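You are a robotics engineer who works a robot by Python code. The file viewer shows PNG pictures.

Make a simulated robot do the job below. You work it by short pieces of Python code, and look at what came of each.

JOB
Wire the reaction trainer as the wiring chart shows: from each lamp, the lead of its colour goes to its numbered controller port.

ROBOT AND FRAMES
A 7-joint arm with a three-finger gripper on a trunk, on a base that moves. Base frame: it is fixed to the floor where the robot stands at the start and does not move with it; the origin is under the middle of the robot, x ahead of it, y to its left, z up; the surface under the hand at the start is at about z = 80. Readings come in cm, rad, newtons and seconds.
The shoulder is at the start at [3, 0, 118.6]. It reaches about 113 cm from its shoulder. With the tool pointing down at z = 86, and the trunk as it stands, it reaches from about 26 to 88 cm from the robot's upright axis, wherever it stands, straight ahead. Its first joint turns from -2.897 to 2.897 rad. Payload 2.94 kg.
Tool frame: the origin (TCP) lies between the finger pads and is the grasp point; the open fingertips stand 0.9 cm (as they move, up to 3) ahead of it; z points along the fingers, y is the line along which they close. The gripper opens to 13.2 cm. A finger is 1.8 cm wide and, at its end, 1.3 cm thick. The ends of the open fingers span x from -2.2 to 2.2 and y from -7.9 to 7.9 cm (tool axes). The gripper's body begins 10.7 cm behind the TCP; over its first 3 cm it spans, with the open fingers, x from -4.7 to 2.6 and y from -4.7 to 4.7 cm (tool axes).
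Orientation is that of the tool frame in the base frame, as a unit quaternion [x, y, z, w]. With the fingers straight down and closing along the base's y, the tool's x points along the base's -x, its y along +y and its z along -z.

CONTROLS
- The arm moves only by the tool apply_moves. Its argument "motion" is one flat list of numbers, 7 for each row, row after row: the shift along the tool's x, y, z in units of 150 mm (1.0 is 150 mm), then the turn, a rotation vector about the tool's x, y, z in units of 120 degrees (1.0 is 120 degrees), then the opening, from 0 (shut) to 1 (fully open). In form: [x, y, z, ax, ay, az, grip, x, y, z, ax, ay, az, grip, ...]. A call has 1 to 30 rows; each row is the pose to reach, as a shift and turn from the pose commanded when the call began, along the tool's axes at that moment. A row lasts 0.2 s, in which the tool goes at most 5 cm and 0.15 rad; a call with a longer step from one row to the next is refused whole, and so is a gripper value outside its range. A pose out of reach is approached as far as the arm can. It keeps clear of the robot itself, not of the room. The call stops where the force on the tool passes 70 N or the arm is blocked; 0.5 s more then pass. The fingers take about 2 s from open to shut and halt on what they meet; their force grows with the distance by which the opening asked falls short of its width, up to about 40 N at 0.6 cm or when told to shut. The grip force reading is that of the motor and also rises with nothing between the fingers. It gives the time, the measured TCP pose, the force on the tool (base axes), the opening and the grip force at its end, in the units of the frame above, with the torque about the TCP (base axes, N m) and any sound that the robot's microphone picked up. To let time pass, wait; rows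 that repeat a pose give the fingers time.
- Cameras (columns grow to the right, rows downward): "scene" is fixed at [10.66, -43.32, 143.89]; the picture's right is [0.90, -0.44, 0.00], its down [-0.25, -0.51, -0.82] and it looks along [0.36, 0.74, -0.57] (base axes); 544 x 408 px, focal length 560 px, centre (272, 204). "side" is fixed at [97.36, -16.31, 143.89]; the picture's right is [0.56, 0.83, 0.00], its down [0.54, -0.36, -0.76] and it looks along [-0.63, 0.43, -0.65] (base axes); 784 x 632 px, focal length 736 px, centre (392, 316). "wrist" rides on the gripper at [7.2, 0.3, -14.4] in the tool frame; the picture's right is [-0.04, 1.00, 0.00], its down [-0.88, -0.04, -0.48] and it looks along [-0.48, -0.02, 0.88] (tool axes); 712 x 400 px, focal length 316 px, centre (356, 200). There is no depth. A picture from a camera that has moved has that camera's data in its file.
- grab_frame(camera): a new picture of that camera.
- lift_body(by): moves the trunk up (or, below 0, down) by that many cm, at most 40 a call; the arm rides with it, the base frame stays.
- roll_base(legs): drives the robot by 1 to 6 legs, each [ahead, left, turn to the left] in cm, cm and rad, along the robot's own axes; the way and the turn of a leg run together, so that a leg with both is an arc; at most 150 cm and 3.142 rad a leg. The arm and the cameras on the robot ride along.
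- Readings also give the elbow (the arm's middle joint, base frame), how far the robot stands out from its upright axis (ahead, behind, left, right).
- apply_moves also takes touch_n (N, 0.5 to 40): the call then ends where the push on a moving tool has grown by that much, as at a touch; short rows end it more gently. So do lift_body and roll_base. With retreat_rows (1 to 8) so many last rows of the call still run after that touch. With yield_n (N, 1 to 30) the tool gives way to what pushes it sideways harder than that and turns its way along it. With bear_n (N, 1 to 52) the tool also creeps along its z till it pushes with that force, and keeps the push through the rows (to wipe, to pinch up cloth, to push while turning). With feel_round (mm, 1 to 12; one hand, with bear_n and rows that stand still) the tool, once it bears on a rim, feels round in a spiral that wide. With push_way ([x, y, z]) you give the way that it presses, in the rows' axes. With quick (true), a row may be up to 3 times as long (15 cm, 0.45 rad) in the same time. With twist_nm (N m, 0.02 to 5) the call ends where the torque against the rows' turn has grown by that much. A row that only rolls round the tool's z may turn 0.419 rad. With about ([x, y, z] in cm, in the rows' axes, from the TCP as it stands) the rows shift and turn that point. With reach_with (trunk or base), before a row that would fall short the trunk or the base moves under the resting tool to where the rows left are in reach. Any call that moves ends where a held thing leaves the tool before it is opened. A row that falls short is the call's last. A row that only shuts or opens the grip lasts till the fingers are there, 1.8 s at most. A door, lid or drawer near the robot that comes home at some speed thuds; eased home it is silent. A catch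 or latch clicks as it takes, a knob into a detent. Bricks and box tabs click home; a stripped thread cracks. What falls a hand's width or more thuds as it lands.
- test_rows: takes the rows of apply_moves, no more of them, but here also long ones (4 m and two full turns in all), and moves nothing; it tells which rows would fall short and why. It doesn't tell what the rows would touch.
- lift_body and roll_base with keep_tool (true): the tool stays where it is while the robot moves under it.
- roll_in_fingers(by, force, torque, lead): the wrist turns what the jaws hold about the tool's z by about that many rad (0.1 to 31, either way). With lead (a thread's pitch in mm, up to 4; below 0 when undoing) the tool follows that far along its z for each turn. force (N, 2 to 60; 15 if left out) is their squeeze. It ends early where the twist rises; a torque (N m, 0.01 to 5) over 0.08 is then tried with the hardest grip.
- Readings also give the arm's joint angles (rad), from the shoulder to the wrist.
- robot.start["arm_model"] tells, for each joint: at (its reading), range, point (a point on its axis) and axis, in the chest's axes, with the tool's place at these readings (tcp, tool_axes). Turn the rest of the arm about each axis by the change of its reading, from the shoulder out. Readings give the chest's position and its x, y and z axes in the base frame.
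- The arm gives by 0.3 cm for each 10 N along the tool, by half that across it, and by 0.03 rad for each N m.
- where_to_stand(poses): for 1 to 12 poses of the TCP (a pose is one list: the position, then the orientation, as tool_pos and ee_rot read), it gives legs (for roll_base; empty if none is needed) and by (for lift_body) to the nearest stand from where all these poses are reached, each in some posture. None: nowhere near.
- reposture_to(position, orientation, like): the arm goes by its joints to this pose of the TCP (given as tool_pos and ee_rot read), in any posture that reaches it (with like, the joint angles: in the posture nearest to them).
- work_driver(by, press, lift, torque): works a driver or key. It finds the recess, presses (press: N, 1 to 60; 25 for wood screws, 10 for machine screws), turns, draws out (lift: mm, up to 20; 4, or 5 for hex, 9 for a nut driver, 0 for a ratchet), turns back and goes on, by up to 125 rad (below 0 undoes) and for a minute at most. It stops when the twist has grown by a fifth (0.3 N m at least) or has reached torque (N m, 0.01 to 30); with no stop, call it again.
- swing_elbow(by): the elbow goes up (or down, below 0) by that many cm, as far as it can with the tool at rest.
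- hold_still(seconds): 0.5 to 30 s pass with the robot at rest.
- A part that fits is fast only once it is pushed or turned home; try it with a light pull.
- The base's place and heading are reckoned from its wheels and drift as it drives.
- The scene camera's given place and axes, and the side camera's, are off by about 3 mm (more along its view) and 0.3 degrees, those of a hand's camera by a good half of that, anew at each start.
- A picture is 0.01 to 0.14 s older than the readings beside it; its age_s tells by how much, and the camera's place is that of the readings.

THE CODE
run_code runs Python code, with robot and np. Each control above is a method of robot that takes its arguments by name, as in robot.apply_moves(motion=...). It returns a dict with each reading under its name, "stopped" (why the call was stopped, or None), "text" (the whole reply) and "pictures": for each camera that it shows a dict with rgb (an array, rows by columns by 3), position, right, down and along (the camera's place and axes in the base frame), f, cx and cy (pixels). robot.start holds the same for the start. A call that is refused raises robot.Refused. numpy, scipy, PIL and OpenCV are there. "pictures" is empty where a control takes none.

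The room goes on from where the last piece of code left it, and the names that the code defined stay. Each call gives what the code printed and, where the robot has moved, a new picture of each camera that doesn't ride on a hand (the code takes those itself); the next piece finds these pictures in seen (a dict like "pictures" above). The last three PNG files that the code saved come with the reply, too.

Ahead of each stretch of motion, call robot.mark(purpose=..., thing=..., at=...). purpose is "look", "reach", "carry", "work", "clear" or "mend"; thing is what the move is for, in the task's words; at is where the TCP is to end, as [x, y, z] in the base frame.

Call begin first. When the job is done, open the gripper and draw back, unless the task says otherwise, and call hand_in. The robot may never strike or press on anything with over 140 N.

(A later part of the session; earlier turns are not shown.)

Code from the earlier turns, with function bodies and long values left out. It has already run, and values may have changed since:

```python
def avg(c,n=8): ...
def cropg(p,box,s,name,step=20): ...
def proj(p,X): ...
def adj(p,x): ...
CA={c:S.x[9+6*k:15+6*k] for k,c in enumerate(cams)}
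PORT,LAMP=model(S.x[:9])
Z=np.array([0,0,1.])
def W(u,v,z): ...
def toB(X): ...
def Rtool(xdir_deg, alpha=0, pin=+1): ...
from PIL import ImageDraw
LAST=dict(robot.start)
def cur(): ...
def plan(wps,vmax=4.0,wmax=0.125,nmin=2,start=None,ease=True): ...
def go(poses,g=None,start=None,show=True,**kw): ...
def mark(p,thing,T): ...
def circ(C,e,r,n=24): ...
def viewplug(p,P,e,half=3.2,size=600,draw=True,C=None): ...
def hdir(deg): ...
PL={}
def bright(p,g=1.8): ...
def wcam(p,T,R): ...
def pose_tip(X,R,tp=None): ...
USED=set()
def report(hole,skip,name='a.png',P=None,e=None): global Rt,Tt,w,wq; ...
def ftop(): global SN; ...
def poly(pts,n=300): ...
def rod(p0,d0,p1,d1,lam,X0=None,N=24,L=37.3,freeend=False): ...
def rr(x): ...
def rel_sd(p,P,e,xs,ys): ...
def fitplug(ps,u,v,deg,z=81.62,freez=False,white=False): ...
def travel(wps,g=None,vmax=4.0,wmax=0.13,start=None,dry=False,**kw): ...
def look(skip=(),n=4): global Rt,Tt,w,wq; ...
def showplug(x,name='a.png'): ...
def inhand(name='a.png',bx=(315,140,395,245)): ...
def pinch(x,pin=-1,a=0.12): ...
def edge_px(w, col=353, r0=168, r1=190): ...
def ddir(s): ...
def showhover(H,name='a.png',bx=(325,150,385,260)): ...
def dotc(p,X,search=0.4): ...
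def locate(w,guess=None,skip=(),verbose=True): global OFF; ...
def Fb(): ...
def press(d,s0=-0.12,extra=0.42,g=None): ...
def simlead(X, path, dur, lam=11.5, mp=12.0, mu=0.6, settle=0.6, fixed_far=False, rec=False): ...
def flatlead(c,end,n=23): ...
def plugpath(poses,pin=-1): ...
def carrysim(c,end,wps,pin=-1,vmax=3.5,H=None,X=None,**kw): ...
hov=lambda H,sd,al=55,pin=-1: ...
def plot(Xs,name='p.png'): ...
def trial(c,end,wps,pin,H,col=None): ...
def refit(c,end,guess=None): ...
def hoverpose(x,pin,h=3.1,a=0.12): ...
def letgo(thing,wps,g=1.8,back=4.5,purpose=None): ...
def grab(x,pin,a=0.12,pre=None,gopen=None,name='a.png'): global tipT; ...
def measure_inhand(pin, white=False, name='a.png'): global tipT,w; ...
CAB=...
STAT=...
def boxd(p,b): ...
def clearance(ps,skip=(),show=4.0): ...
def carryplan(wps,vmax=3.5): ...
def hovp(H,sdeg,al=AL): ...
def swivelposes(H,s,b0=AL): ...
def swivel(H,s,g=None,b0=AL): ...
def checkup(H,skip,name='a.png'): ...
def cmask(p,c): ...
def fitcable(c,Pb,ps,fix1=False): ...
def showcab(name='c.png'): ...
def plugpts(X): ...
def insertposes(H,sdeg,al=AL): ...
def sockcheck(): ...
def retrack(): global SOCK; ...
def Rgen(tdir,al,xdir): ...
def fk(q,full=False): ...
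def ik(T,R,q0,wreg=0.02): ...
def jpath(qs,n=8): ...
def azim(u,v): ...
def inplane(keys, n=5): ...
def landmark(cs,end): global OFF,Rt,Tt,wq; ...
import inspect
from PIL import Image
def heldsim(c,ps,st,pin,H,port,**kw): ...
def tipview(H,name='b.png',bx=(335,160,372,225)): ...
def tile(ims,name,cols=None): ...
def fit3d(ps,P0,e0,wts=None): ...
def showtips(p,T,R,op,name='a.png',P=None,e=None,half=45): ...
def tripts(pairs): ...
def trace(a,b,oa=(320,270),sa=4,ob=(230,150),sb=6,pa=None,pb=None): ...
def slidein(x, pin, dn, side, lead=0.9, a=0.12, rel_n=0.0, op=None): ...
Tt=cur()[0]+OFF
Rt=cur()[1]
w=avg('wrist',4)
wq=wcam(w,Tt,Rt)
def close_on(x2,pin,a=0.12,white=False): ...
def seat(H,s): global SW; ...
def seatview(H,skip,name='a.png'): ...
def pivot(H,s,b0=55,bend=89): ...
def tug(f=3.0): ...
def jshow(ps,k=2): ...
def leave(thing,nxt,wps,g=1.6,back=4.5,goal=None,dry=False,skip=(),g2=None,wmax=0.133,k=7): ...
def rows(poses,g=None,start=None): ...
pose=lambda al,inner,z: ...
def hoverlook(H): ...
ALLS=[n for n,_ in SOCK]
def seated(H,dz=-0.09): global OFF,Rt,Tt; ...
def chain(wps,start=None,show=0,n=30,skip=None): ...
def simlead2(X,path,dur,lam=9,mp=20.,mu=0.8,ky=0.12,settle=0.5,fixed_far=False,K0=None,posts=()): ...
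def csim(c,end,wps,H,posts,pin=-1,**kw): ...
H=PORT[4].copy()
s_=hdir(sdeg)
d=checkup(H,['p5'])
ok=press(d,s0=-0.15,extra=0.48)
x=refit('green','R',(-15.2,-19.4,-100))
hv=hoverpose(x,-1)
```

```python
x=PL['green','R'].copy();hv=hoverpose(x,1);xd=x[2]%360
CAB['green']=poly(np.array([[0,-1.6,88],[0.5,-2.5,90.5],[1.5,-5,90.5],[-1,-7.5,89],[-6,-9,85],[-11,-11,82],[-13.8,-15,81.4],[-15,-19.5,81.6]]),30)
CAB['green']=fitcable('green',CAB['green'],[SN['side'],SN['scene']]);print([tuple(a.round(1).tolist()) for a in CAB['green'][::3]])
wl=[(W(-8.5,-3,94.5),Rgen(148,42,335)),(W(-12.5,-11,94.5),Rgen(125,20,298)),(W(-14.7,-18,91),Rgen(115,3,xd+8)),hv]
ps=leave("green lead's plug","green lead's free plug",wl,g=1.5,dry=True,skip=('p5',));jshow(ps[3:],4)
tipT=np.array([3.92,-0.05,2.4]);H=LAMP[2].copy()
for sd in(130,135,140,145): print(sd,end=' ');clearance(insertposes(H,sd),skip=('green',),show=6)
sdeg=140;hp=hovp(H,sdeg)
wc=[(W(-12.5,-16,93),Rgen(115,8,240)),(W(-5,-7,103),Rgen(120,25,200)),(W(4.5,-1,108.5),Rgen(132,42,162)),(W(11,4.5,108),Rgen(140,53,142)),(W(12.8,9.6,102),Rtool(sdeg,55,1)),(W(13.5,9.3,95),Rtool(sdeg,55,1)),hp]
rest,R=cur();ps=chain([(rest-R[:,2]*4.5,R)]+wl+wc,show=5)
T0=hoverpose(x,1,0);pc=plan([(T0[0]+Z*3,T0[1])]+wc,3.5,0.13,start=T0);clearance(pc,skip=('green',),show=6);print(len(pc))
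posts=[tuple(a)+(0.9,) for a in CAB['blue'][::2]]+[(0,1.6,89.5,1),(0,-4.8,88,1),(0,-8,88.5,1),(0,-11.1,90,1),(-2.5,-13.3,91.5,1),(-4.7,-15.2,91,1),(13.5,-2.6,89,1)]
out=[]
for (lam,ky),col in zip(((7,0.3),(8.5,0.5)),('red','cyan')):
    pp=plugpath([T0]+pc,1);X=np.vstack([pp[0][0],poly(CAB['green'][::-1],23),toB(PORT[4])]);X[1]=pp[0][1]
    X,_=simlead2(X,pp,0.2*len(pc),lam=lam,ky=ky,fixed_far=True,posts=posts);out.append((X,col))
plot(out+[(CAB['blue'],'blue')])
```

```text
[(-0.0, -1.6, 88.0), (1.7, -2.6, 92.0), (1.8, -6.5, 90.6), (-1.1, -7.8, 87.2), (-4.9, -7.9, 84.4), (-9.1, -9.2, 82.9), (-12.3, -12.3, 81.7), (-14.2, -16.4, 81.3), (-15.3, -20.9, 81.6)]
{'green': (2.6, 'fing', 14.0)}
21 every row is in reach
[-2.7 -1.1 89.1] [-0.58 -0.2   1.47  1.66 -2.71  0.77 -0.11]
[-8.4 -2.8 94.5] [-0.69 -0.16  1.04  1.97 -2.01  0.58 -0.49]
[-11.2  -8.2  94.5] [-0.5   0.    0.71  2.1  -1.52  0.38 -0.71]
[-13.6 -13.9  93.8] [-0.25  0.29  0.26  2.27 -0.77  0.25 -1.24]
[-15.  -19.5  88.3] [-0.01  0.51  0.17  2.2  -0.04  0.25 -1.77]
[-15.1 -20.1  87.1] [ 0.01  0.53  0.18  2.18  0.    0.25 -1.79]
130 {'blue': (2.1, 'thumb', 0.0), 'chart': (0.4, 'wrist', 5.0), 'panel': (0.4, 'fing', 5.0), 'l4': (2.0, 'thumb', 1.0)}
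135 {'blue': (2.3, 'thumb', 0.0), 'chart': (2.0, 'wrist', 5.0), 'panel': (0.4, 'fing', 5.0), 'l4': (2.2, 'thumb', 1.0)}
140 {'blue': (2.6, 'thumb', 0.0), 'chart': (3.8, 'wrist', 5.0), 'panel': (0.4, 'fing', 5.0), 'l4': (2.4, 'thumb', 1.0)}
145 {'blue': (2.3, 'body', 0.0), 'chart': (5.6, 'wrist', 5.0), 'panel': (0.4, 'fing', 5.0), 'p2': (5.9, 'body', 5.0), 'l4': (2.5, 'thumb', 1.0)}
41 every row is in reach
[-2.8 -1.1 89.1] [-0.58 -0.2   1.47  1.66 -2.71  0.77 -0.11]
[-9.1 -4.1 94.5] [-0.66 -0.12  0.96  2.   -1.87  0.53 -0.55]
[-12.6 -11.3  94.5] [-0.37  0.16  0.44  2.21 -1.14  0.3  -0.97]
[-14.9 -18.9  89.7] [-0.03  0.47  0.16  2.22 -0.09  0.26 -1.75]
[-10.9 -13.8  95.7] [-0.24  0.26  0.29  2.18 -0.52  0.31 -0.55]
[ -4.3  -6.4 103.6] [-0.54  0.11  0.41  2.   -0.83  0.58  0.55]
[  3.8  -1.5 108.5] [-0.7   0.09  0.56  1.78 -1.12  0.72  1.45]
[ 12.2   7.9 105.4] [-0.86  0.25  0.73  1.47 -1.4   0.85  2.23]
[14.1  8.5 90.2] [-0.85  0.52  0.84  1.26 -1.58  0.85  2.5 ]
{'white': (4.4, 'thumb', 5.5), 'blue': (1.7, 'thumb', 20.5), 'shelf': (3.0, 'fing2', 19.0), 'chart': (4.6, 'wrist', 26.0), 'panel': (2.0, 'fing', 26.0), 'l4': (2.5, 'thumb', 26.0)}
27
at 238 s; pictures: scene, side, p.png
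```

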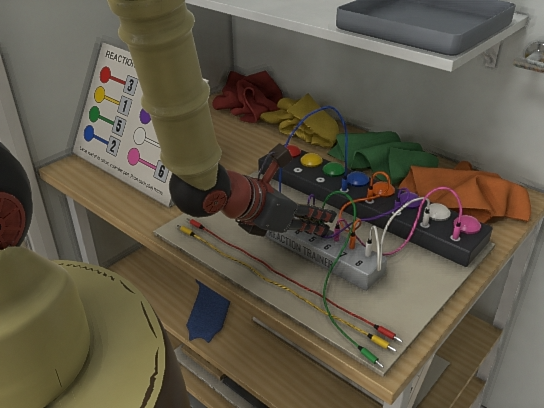

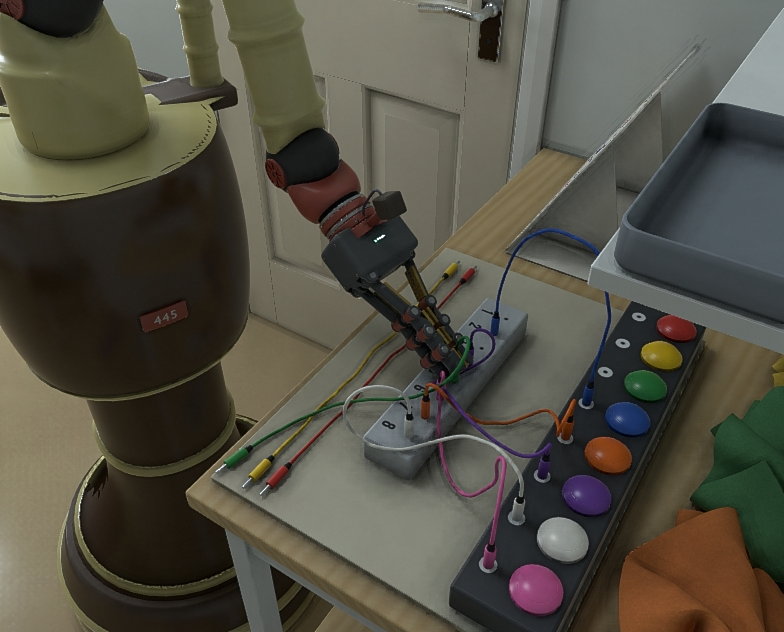

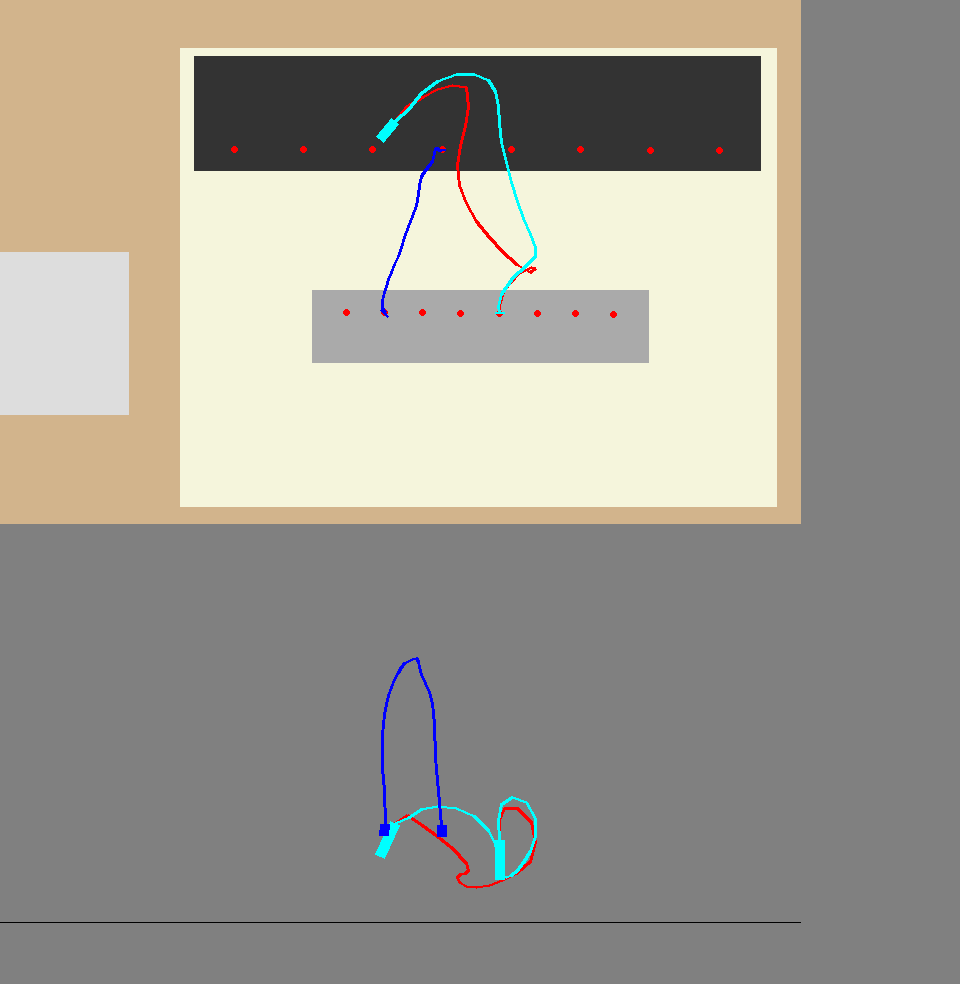

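```python
ps=leave("green lead's plug","green lead's free plug",wl,g=1.5,skip=('p5',),g2=1.7)
OFF=W(0.25,-0.05,0.3)-W(0,0,0);ftop();retrack();look(skip=ALLS);Image.fromarray(w['rgb']).save('w.png')
for c in('green','yellow','red'): print(c,fitplug([wq],*PL[c,'R'][:3]),PL[c,'R'])
showplug(PL['green','R'])
```

```text
{'green': (2.6, 'fing', 14.0)}
21 every row is in reach
t 243.4 TCP(b) [-15.228 -19.897  86.95 ] F(b) [-0.043  0.669  0.3  ] M [-0.01, 0.02, 0.02] open 1.65 gf 0.0 q [0.014, 0.557, 0.117, 2.234, 0.021, 0.229, -1.812] stop None
    joints allow a turn about the tool's z of: [4.712, -1.222]
p 1 shift [-0.11 -0.02] turn deg -0.39 res 0.0
l 3 shift [-0.03  0.02] turn deg -0.09 res 0.007
no sockets
green [ -15.162  -20.142 -100.508   81.62 ] [ -15.076  -20.204 -101.176   81.62 ]
yellow [-12.206 -19.982 -90.229  81.62 ] [-12.185 -20.006 -88.855  81.62 ]
red [-10.092 -19.676 -90.133  81.62 ] [-10.039 -19.714 -89.825  81.62 ]
at 243 s; pictures: scene, side, w.png, a.png
```

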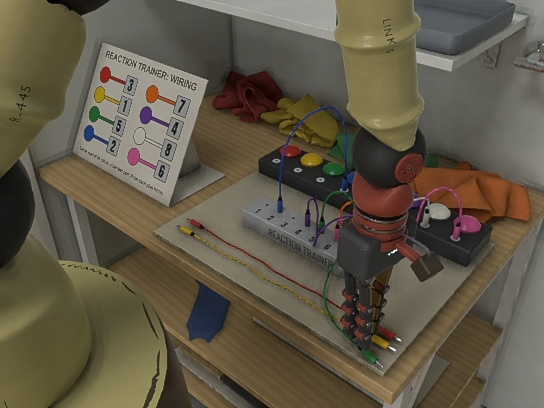

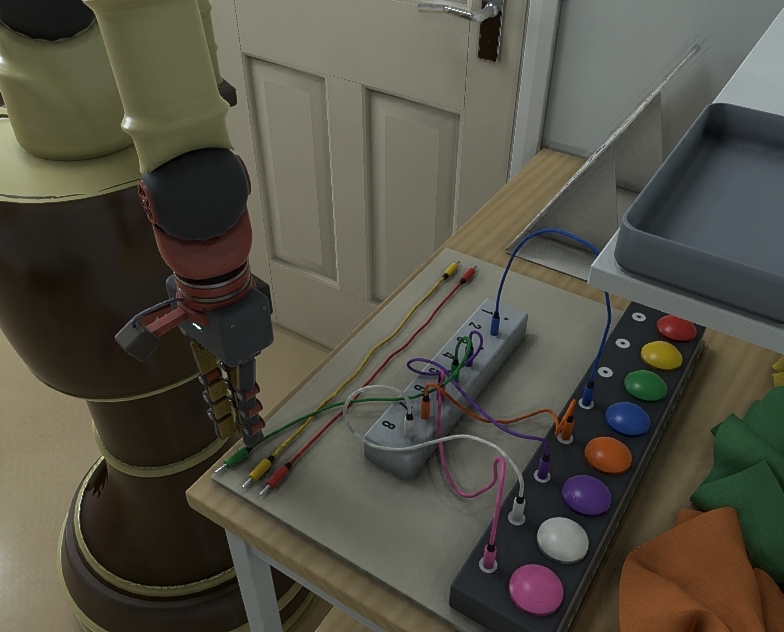

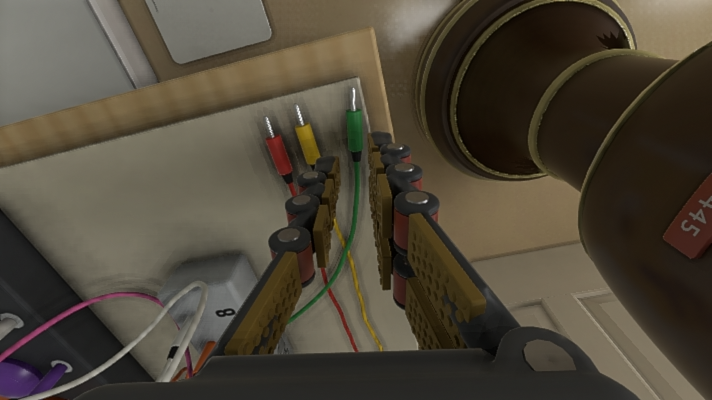

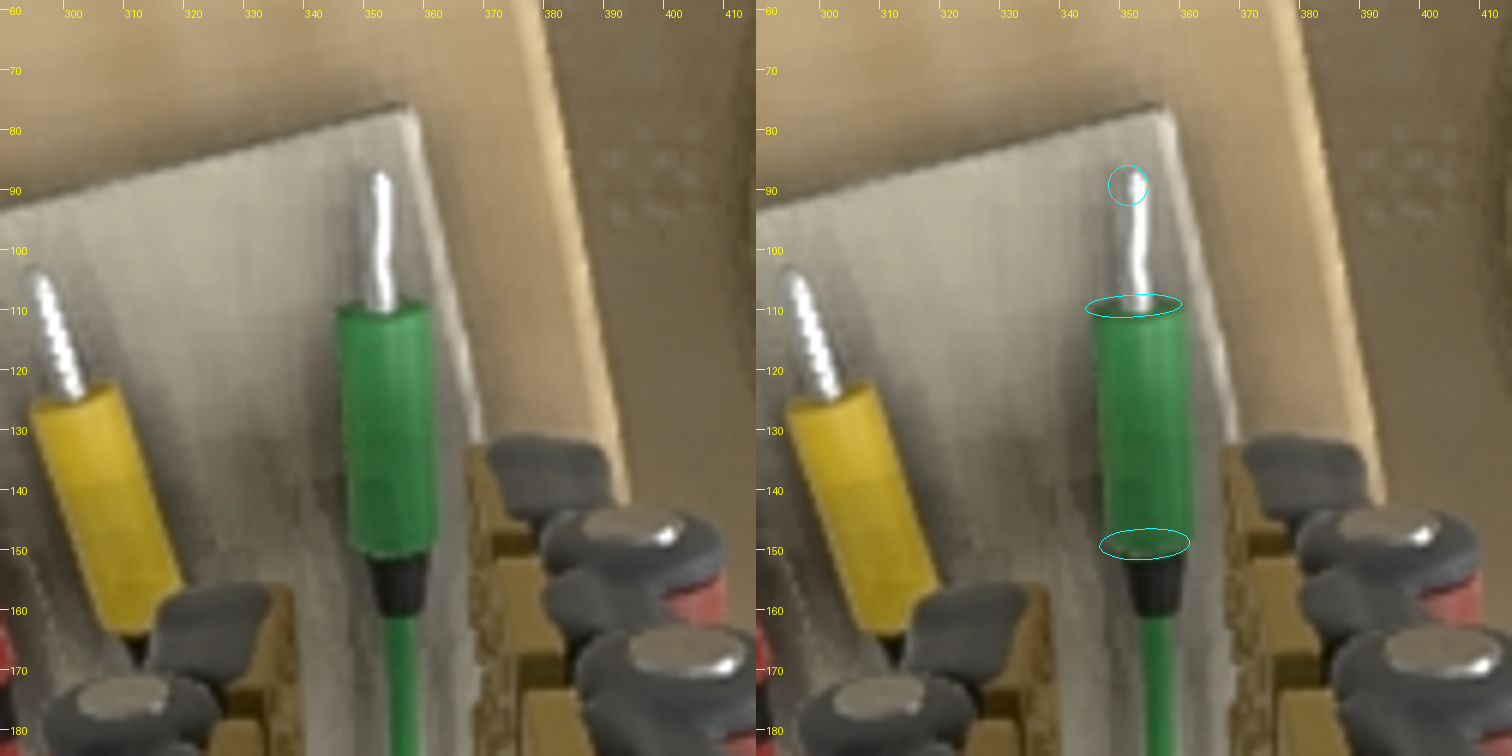

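```python
landmark(['green','yellow','red'],'R');x=fitplug([wq],*PL['green','R'][:3]);print(x)
r=grab(x,1,a=0.14);measure_inhand(1)
ftop()
tile([cropg(bright(SN['side'],1.3),(330,290,600,500),6,None,20)],'b.png')
tile([cropg(bright(SN['scene'],1.3),(260,170,400,280),10,None,20)],'c.png')
```

```text
landmarks: off(b) [ 0.321 -0.071  0.222] res 0.03
[ -15.096  -20.186 -100.494   81.62 ]
t 246.0 TCP(b) [-15.25  -20.029  83.91 ] F(b) [ 0.184 -0.078  1.6  ] M [0.0, 0.01, -0.03] open 0.99 gf 25.6 q [0.014, 0.618, 0.148, 2.204, -0.01, 0.164, -1.791] stop None
    joints allow a turn about the tool's z of: [4.712, -1.222]
edge 172.84956711530685
a 0.2102661305822231 tipT [ 4.01 -0.06  2.4 ]
at 246 s; pictures: scene, side, a.png, b.png, c.png
```

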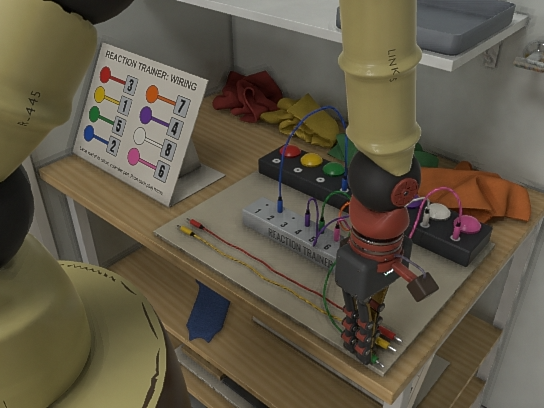

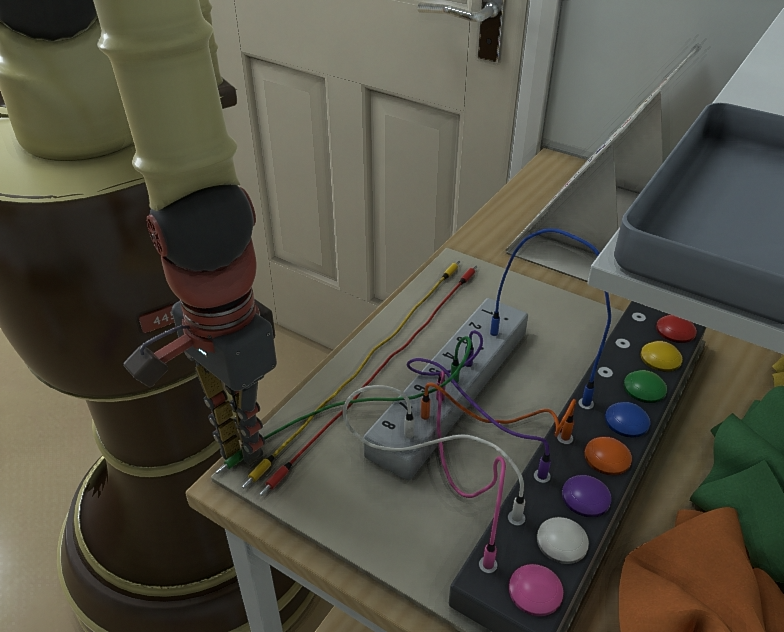

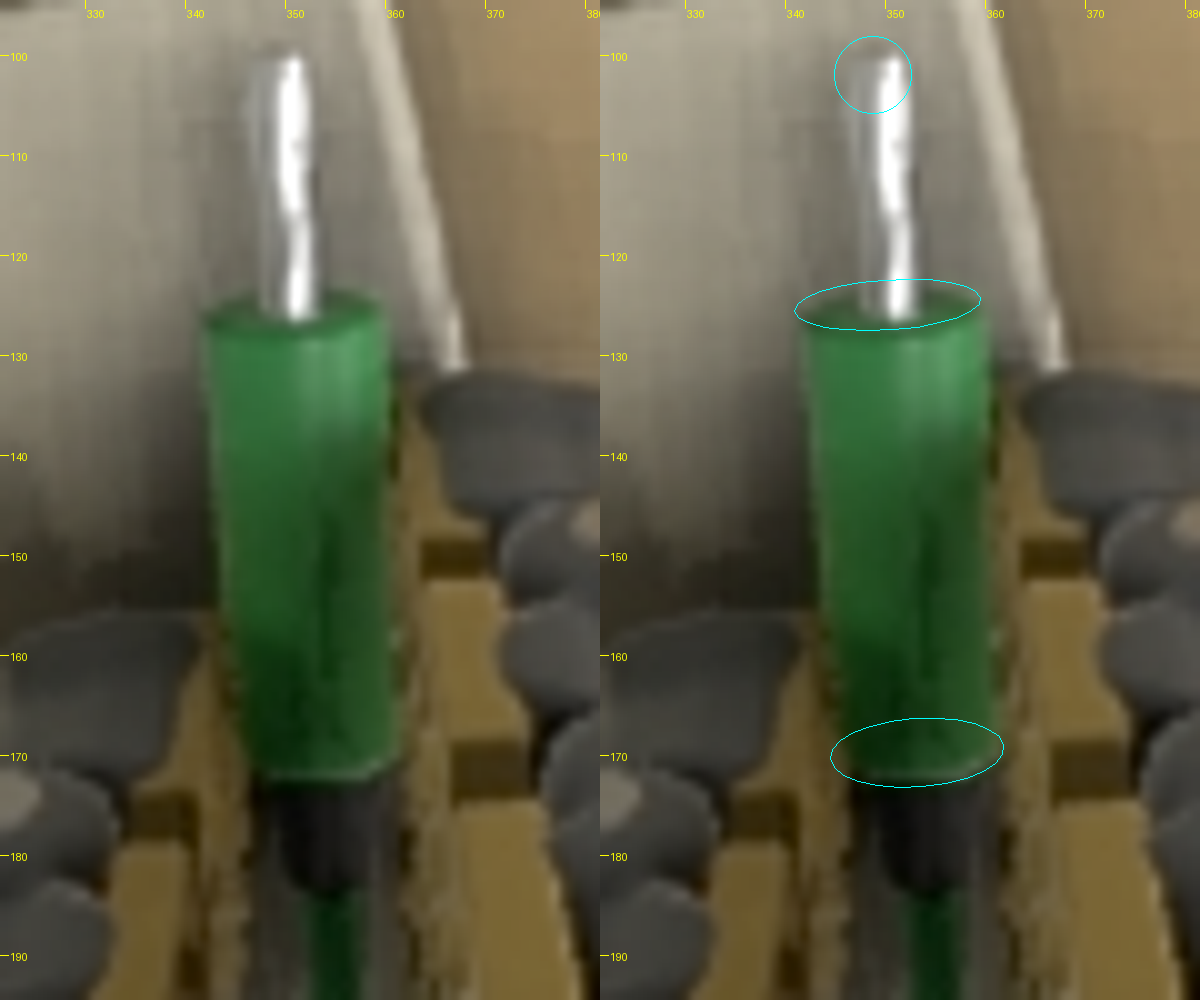

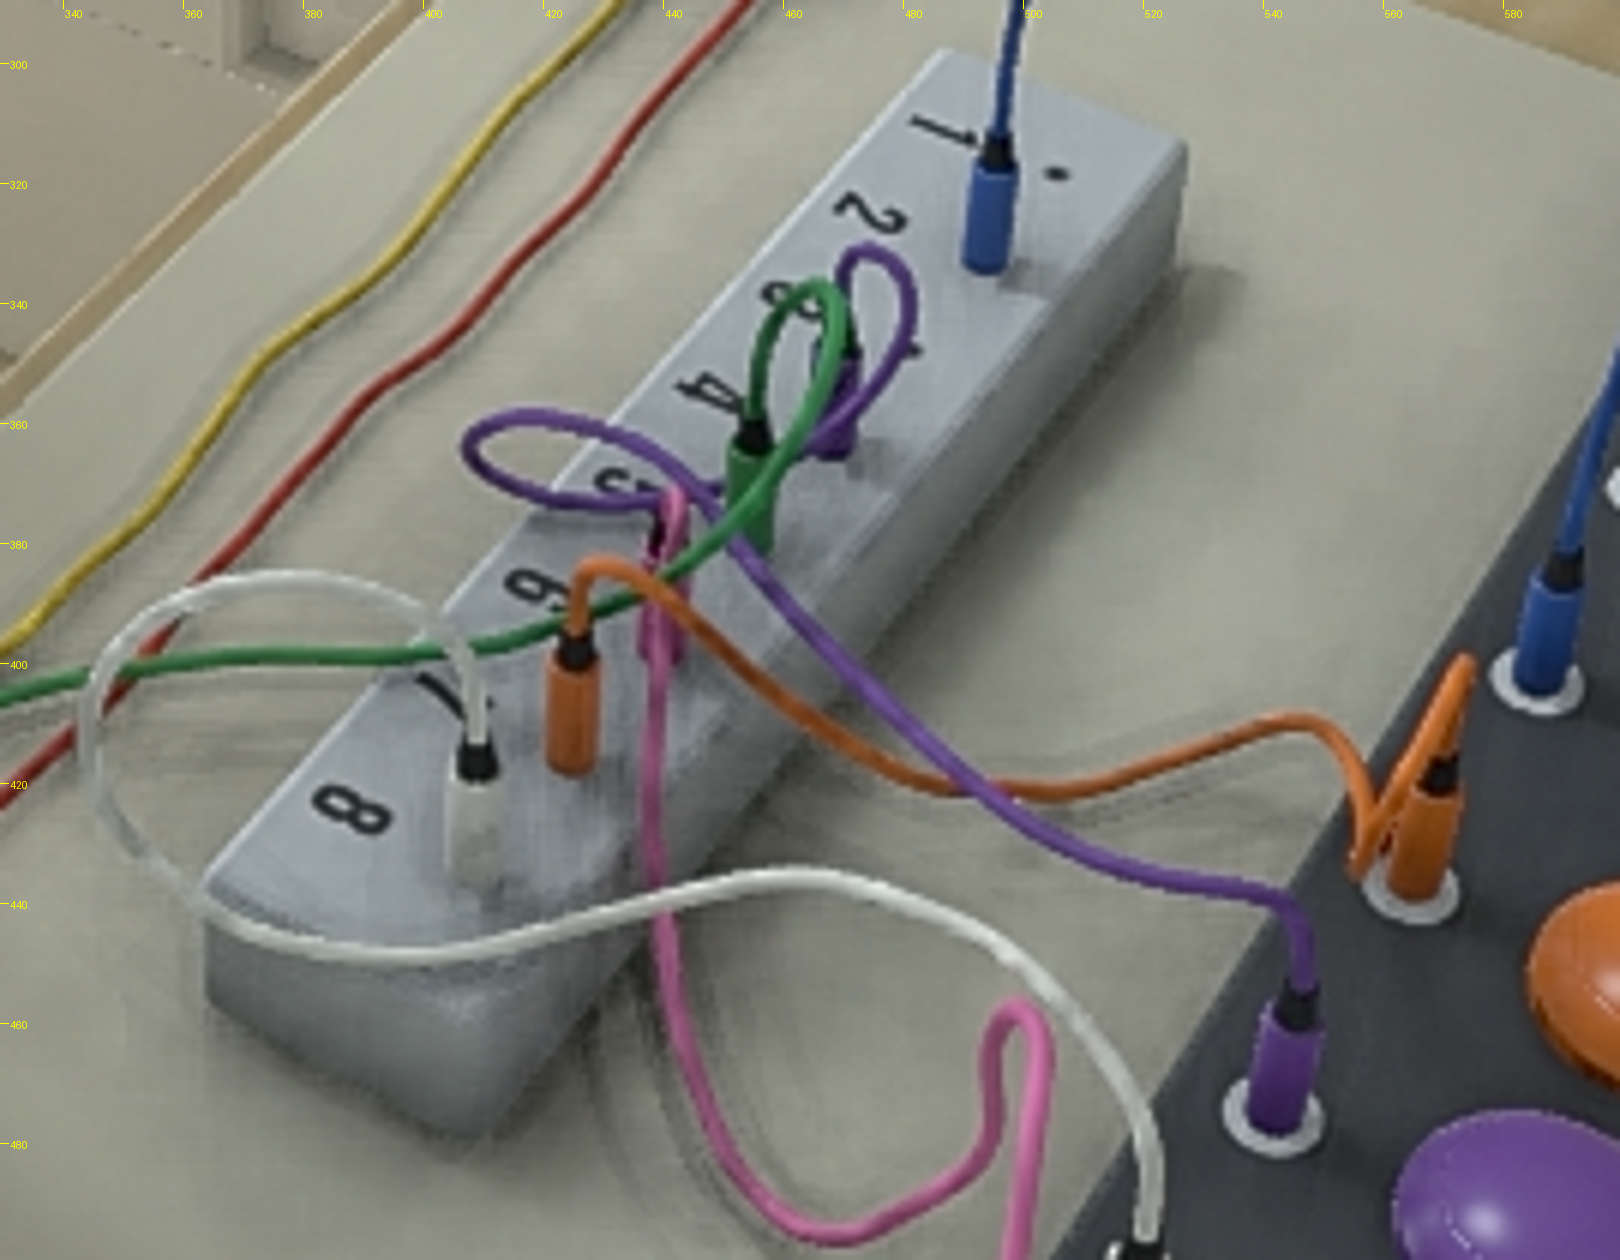

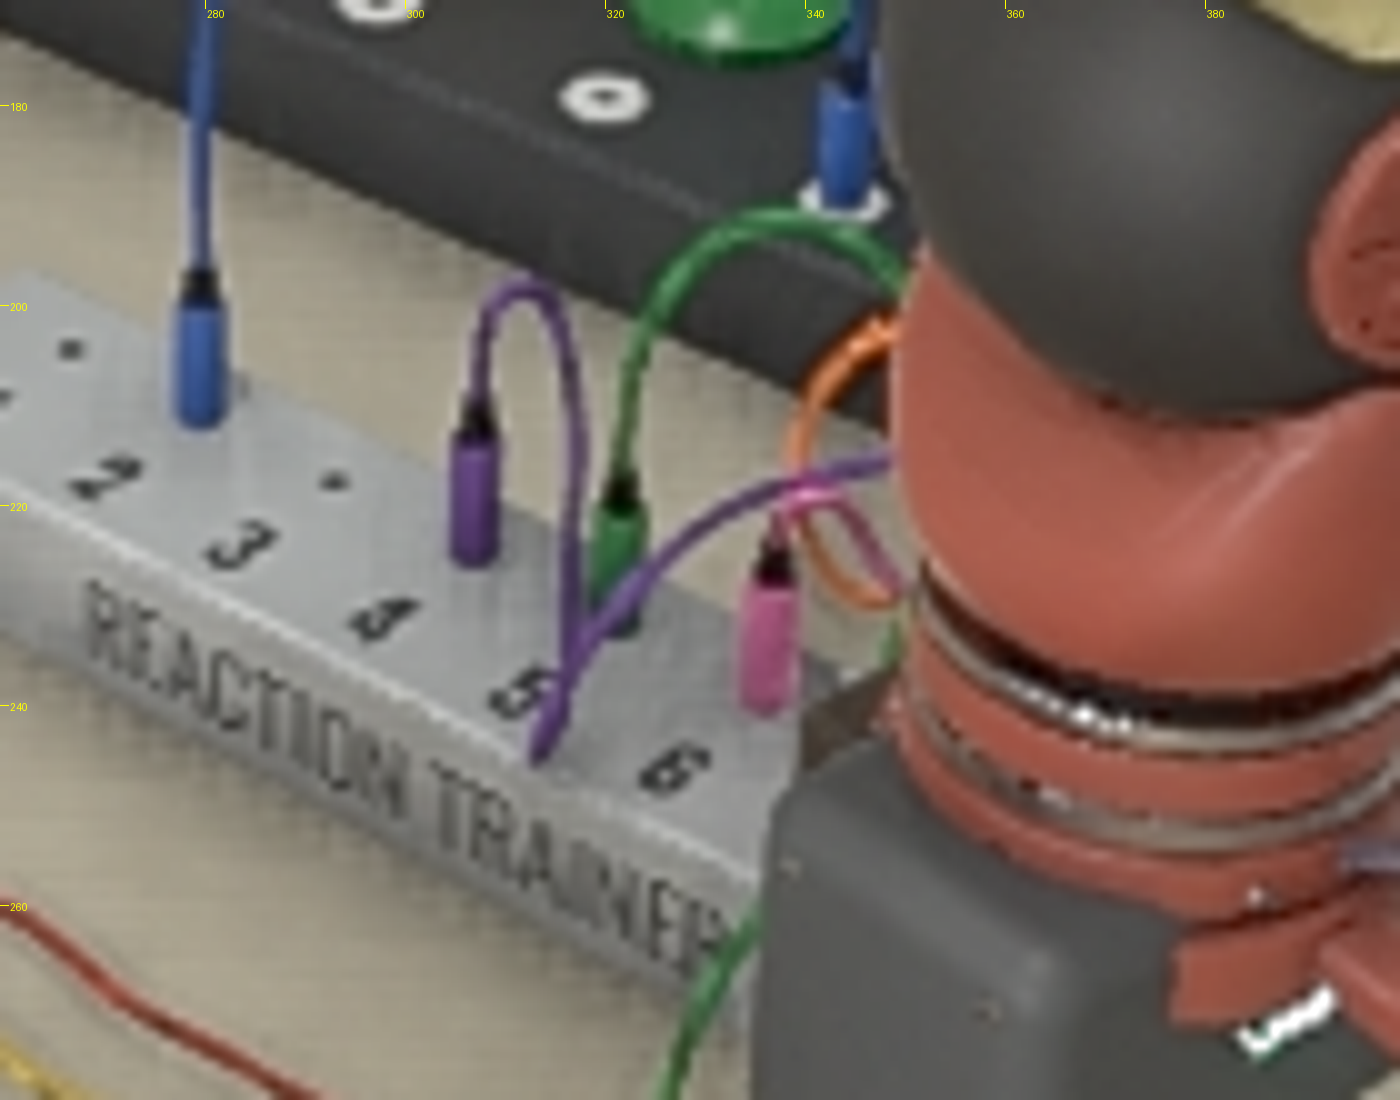

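```python
tipT=np.array([3.96,-0.015,2.4]);H=LAMP[2].copy();sdeg=142;s_=hdir(sdeg);y_=np.cross(Z,s_);hp=hovp(H,sdeg);hp=(hp[0]+Z*0.6,hp[1])
wc=[(W(-12.5,-16,93),Rgen(115,8,240)),(W(-5,-7,103),Rgen(120,25,200)),(W(4.5,-1,108.5),Rgen(132,42,164)),(W(11,4.5,108.3),Rgen(141,53,144)),(W(12.8,9.8,102),Rtool(sdeg,55,1)),(W(13.5,9.4,95),Rtool(sdeg,55,1)),hp]
ps,st_=carryplan(wc);ps=ps[:-1]+[((ps[-2][0]+3*ps[-1][0])/4,ps[-1][1]),ps[-1]];clearance(ps,skip=('green',),show=5)
t=robot.test_rows(motion=rows(ps+insertposes(H,sdeg)[-1:],start=st_))['text'];print(len(ps),t)
def hoverlook(H):
    look();showhover(H,bx=(325,150,385,260) if tipT[0]<0 else (322,70,382,190));Image.fromarray(w['rgb']).save('w.png')
    print('tip-hole',[round(float((Tt+Rt@tipT-H)@a),2) for a in(s_,np.cross(Z,s_),Z)])
if t.startswith('every'):
    mark('carry',"green lead's plug to the green lamp",hp[0]);r=go(ps,start=st_);OFF=W(0,-0.15,0.15)-W(0,0,0);hoverlook(H)
```

```text
{'white': (4.4, 'thumb', 5.5), 'blue': (2.0, 'thumb', 20.5), 'shelf': (2.8, 'fing2', 19.0), 'panel': (2.4, 'fing', 27.0), 'l4': (2.7, 'thumb', 27.0)}
28 every row is in reach
t 252.1 TCP(b) [13.707  8.553 90.28 ] F(b) [-0.17  -0.145 -0.3  ] M [0.02, -0.01, 0.05] open 0.99 gf 25.0 q [-0.852, 0.527, 0.77, 1.375, -1.658, 0.831, 2.562] stop None
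    joints allow a turn about the tool's z of: [0.873, -5.585]
loc ['l2', 'l3'] dx [ 0.006 -0.029  0.122  0.001  0.    -0.001] res 0.07 TCP [13.701  8.374 90.552] off(b) [-0.006 -0.179  0.272]
tip-hole [-0.16, 0.36, 1.23]
at 252 s; pictures: scene, side, a.png, w.png
```

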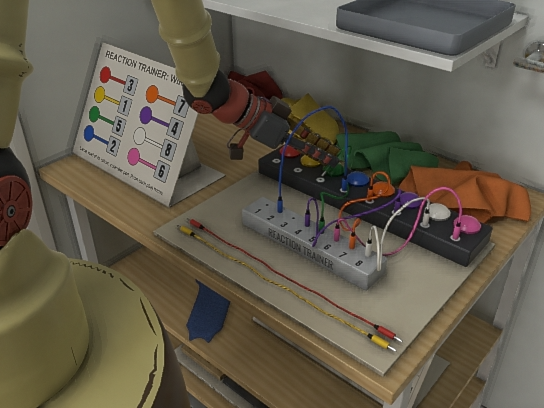

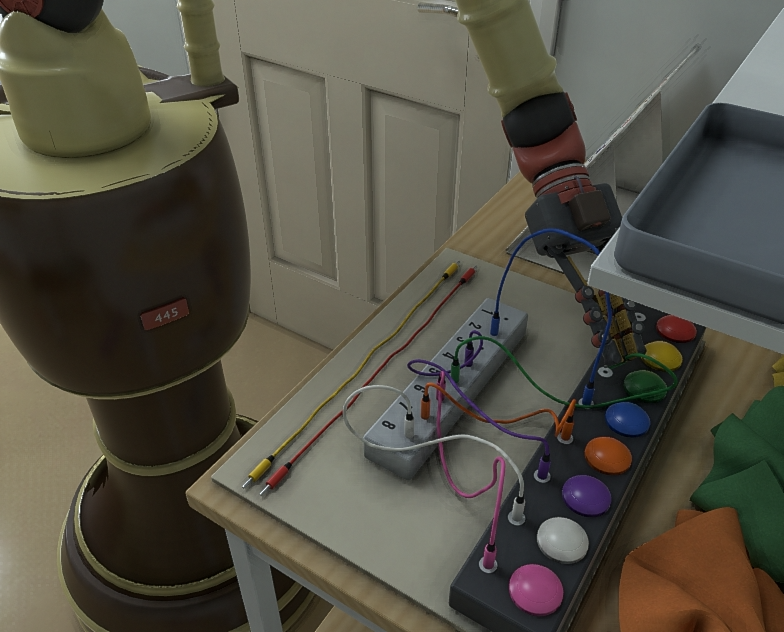

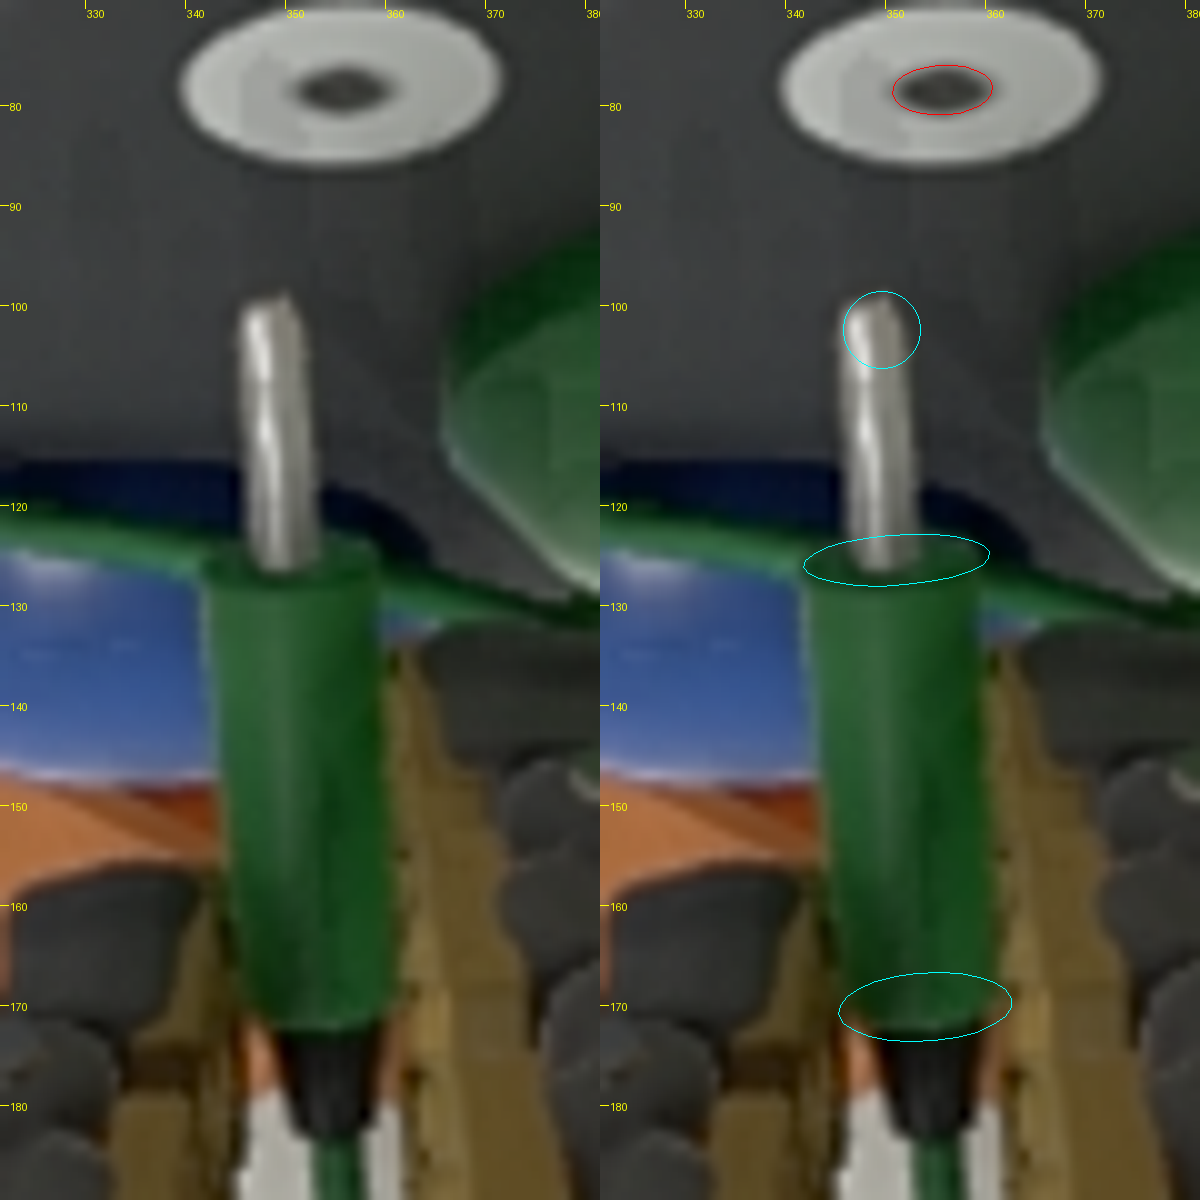

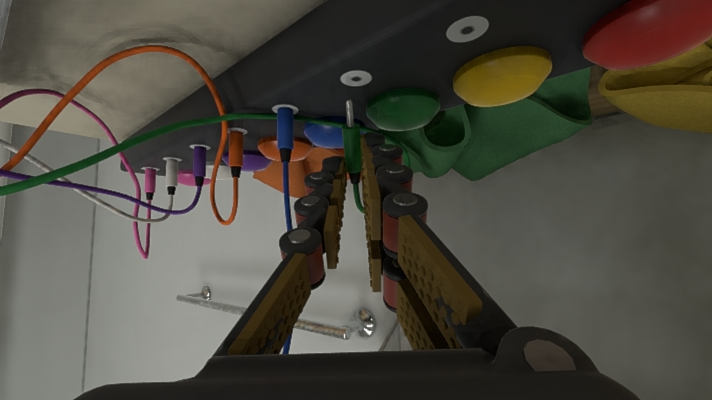

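```python
tipT=np.array([3.96,-0.055,2.4]);ftop();retrack()
def fixview(H,name='b.png'):
    ims=[]
    for c,h,s in(('scene',14,32),('side',20,22)):
        p=adj(avg(c,10),CA[c]);uv=proj(p,H+Z*1.0);bx=(int(uv[0]-h),int(uv[1]-h),int(uv[0]+h),int(uv[1]+h));im=cropg(bright(p,1.6),bx,s,None,5);dd=ImageDraw.Draw(im)
        q=[tuple(a) for a in (proj(p,circ(H,Z,0.22))+.5-np.array(bx[:2]))*s];dd.line(q+q[:1],fill='red')
        sg=np.sign(tipT[0]);q=[tuple(a) for a in (proj(p,np.array([Tt+Rt@(tipT+[0.2*sg,0,0]),Tt+Rt@(tipT-[1.2*sg,0,0])]))+.5-np.array(bx[:2]))*s];dd.line(q,fill='cyan');ims.append(im)
    tile(ims,name)
fixview(H)
```

```text
p 1 shift [-0.11 -0.02] turn deg -0.39 res 0.0
l 2 shift [-0.02  0.02] turn deg -0.08 res 0.007
at 252 s; pictures: b.png
```

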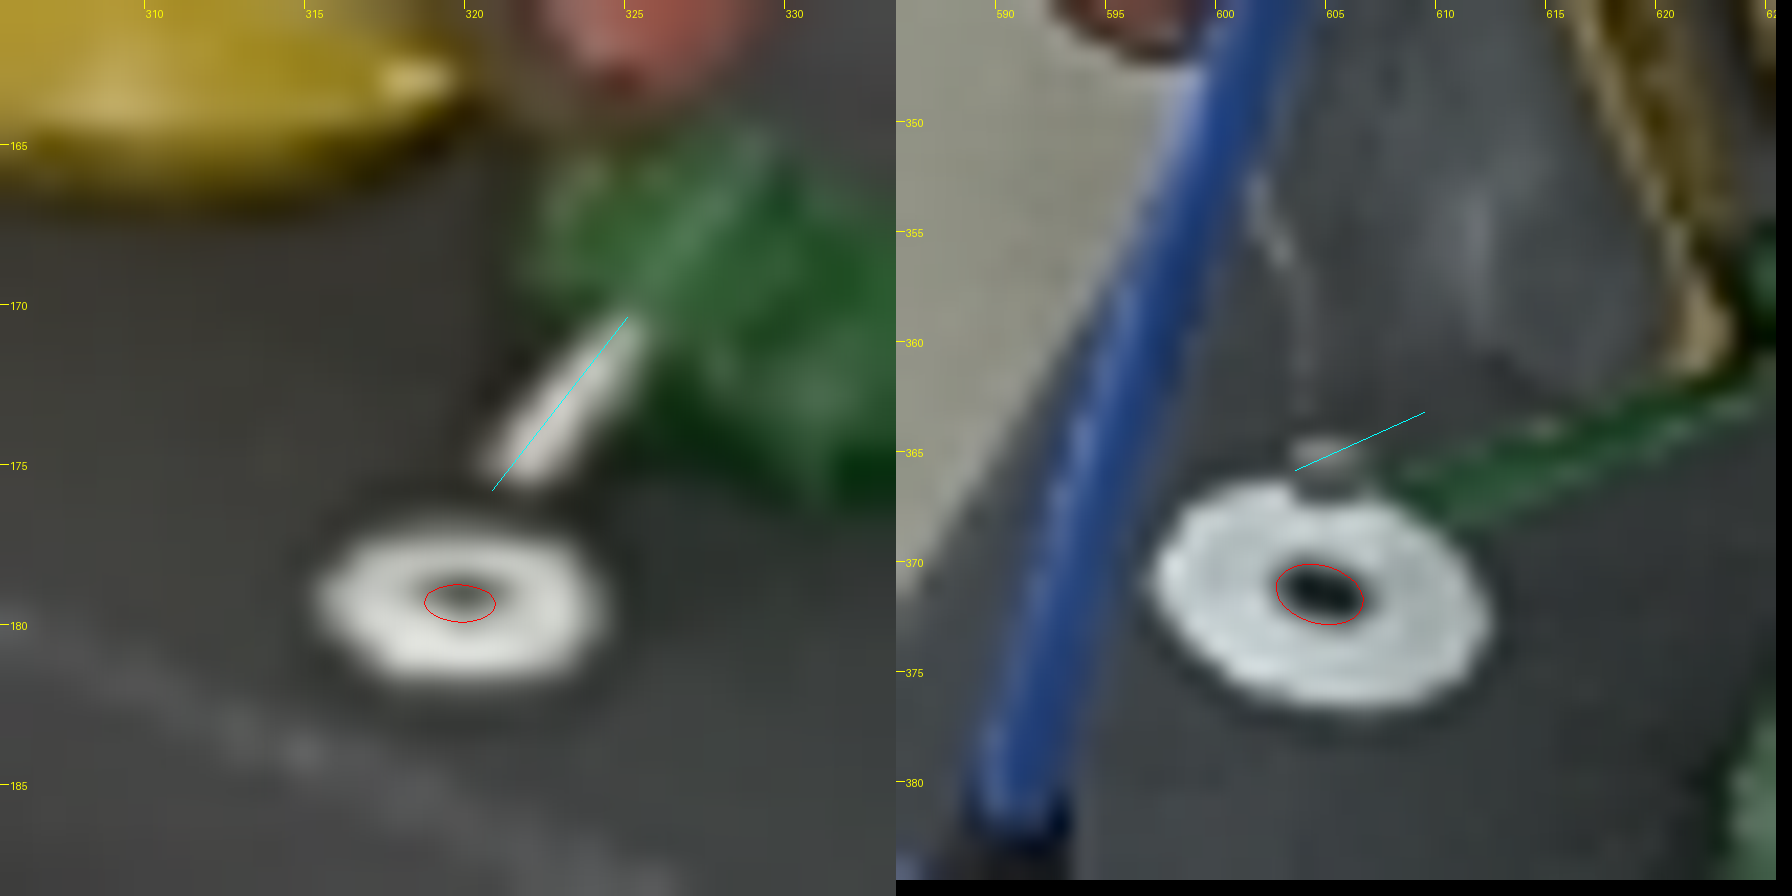

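```python
def approach(H,s,skip=()):
    tip0=Tt+Rt@tipT;g=H+Z*0.62-s*0.25;D=g-tip0
    r=go([pose_tip(tip0+D*[a,a,b],Rt) for a,b in((0.6,0.35),(1,0.75),(1,1))],start=(Tt,Rt),touch_n=8)
    look(skip=skip);print('tip-hole',[round(float((Tt+Rt@tipT-H)@a),2) for a in(s,np.cross(Z,s),Z)])
mark('work',"green lead's plug into the green lamp",insertposes(H,sdeg)[-1][0])
approach(H,s_)
r=seat(H-s_*0.06-Z*0.06,s_);seatview(H,['l3']);fixview(H)
```

```text
t 253.4 TCP(b) [14.186  8.763 89.77 ] F(b) [-0.305  0.563 -0.4  ] M [0.04, 0.0, 0.0] open 0.99 gf 24.8 q [-0.853, 0.546, 0.766, 1.358, -1.656, 0.831, 2.562] stop None
    joints allow a turn about the tool's z of: [0.524, -5.585]
loc ['l2', 'l3'] dx [-0.167  0.042 -0.023  0.001  0.001 -0.001] res 0.14 TCP [14.043  8.687 90.019] off(b) [-0.143 -0.076  0.249]
tip-hole [-0.24, -0.06, 0.7]
t 254.9 TCP(b) [14.054  8.938 88.94 ] F(b) [-0.233 -0.553  4.   ] M [0.02, 0.24, -0.01] open 0.99 gf 25.4 q [-0.855, 0.56, 0.777, 1.346, -1.669, 0.836, 2.581] stop None
    joints allow a turn about the tool's z of: [0.873, -5.585]
no sockets
tip-hole [-0.05, -0.12, -0.14]
at 255 s; pictures: scene, side, a.png, b.png
```

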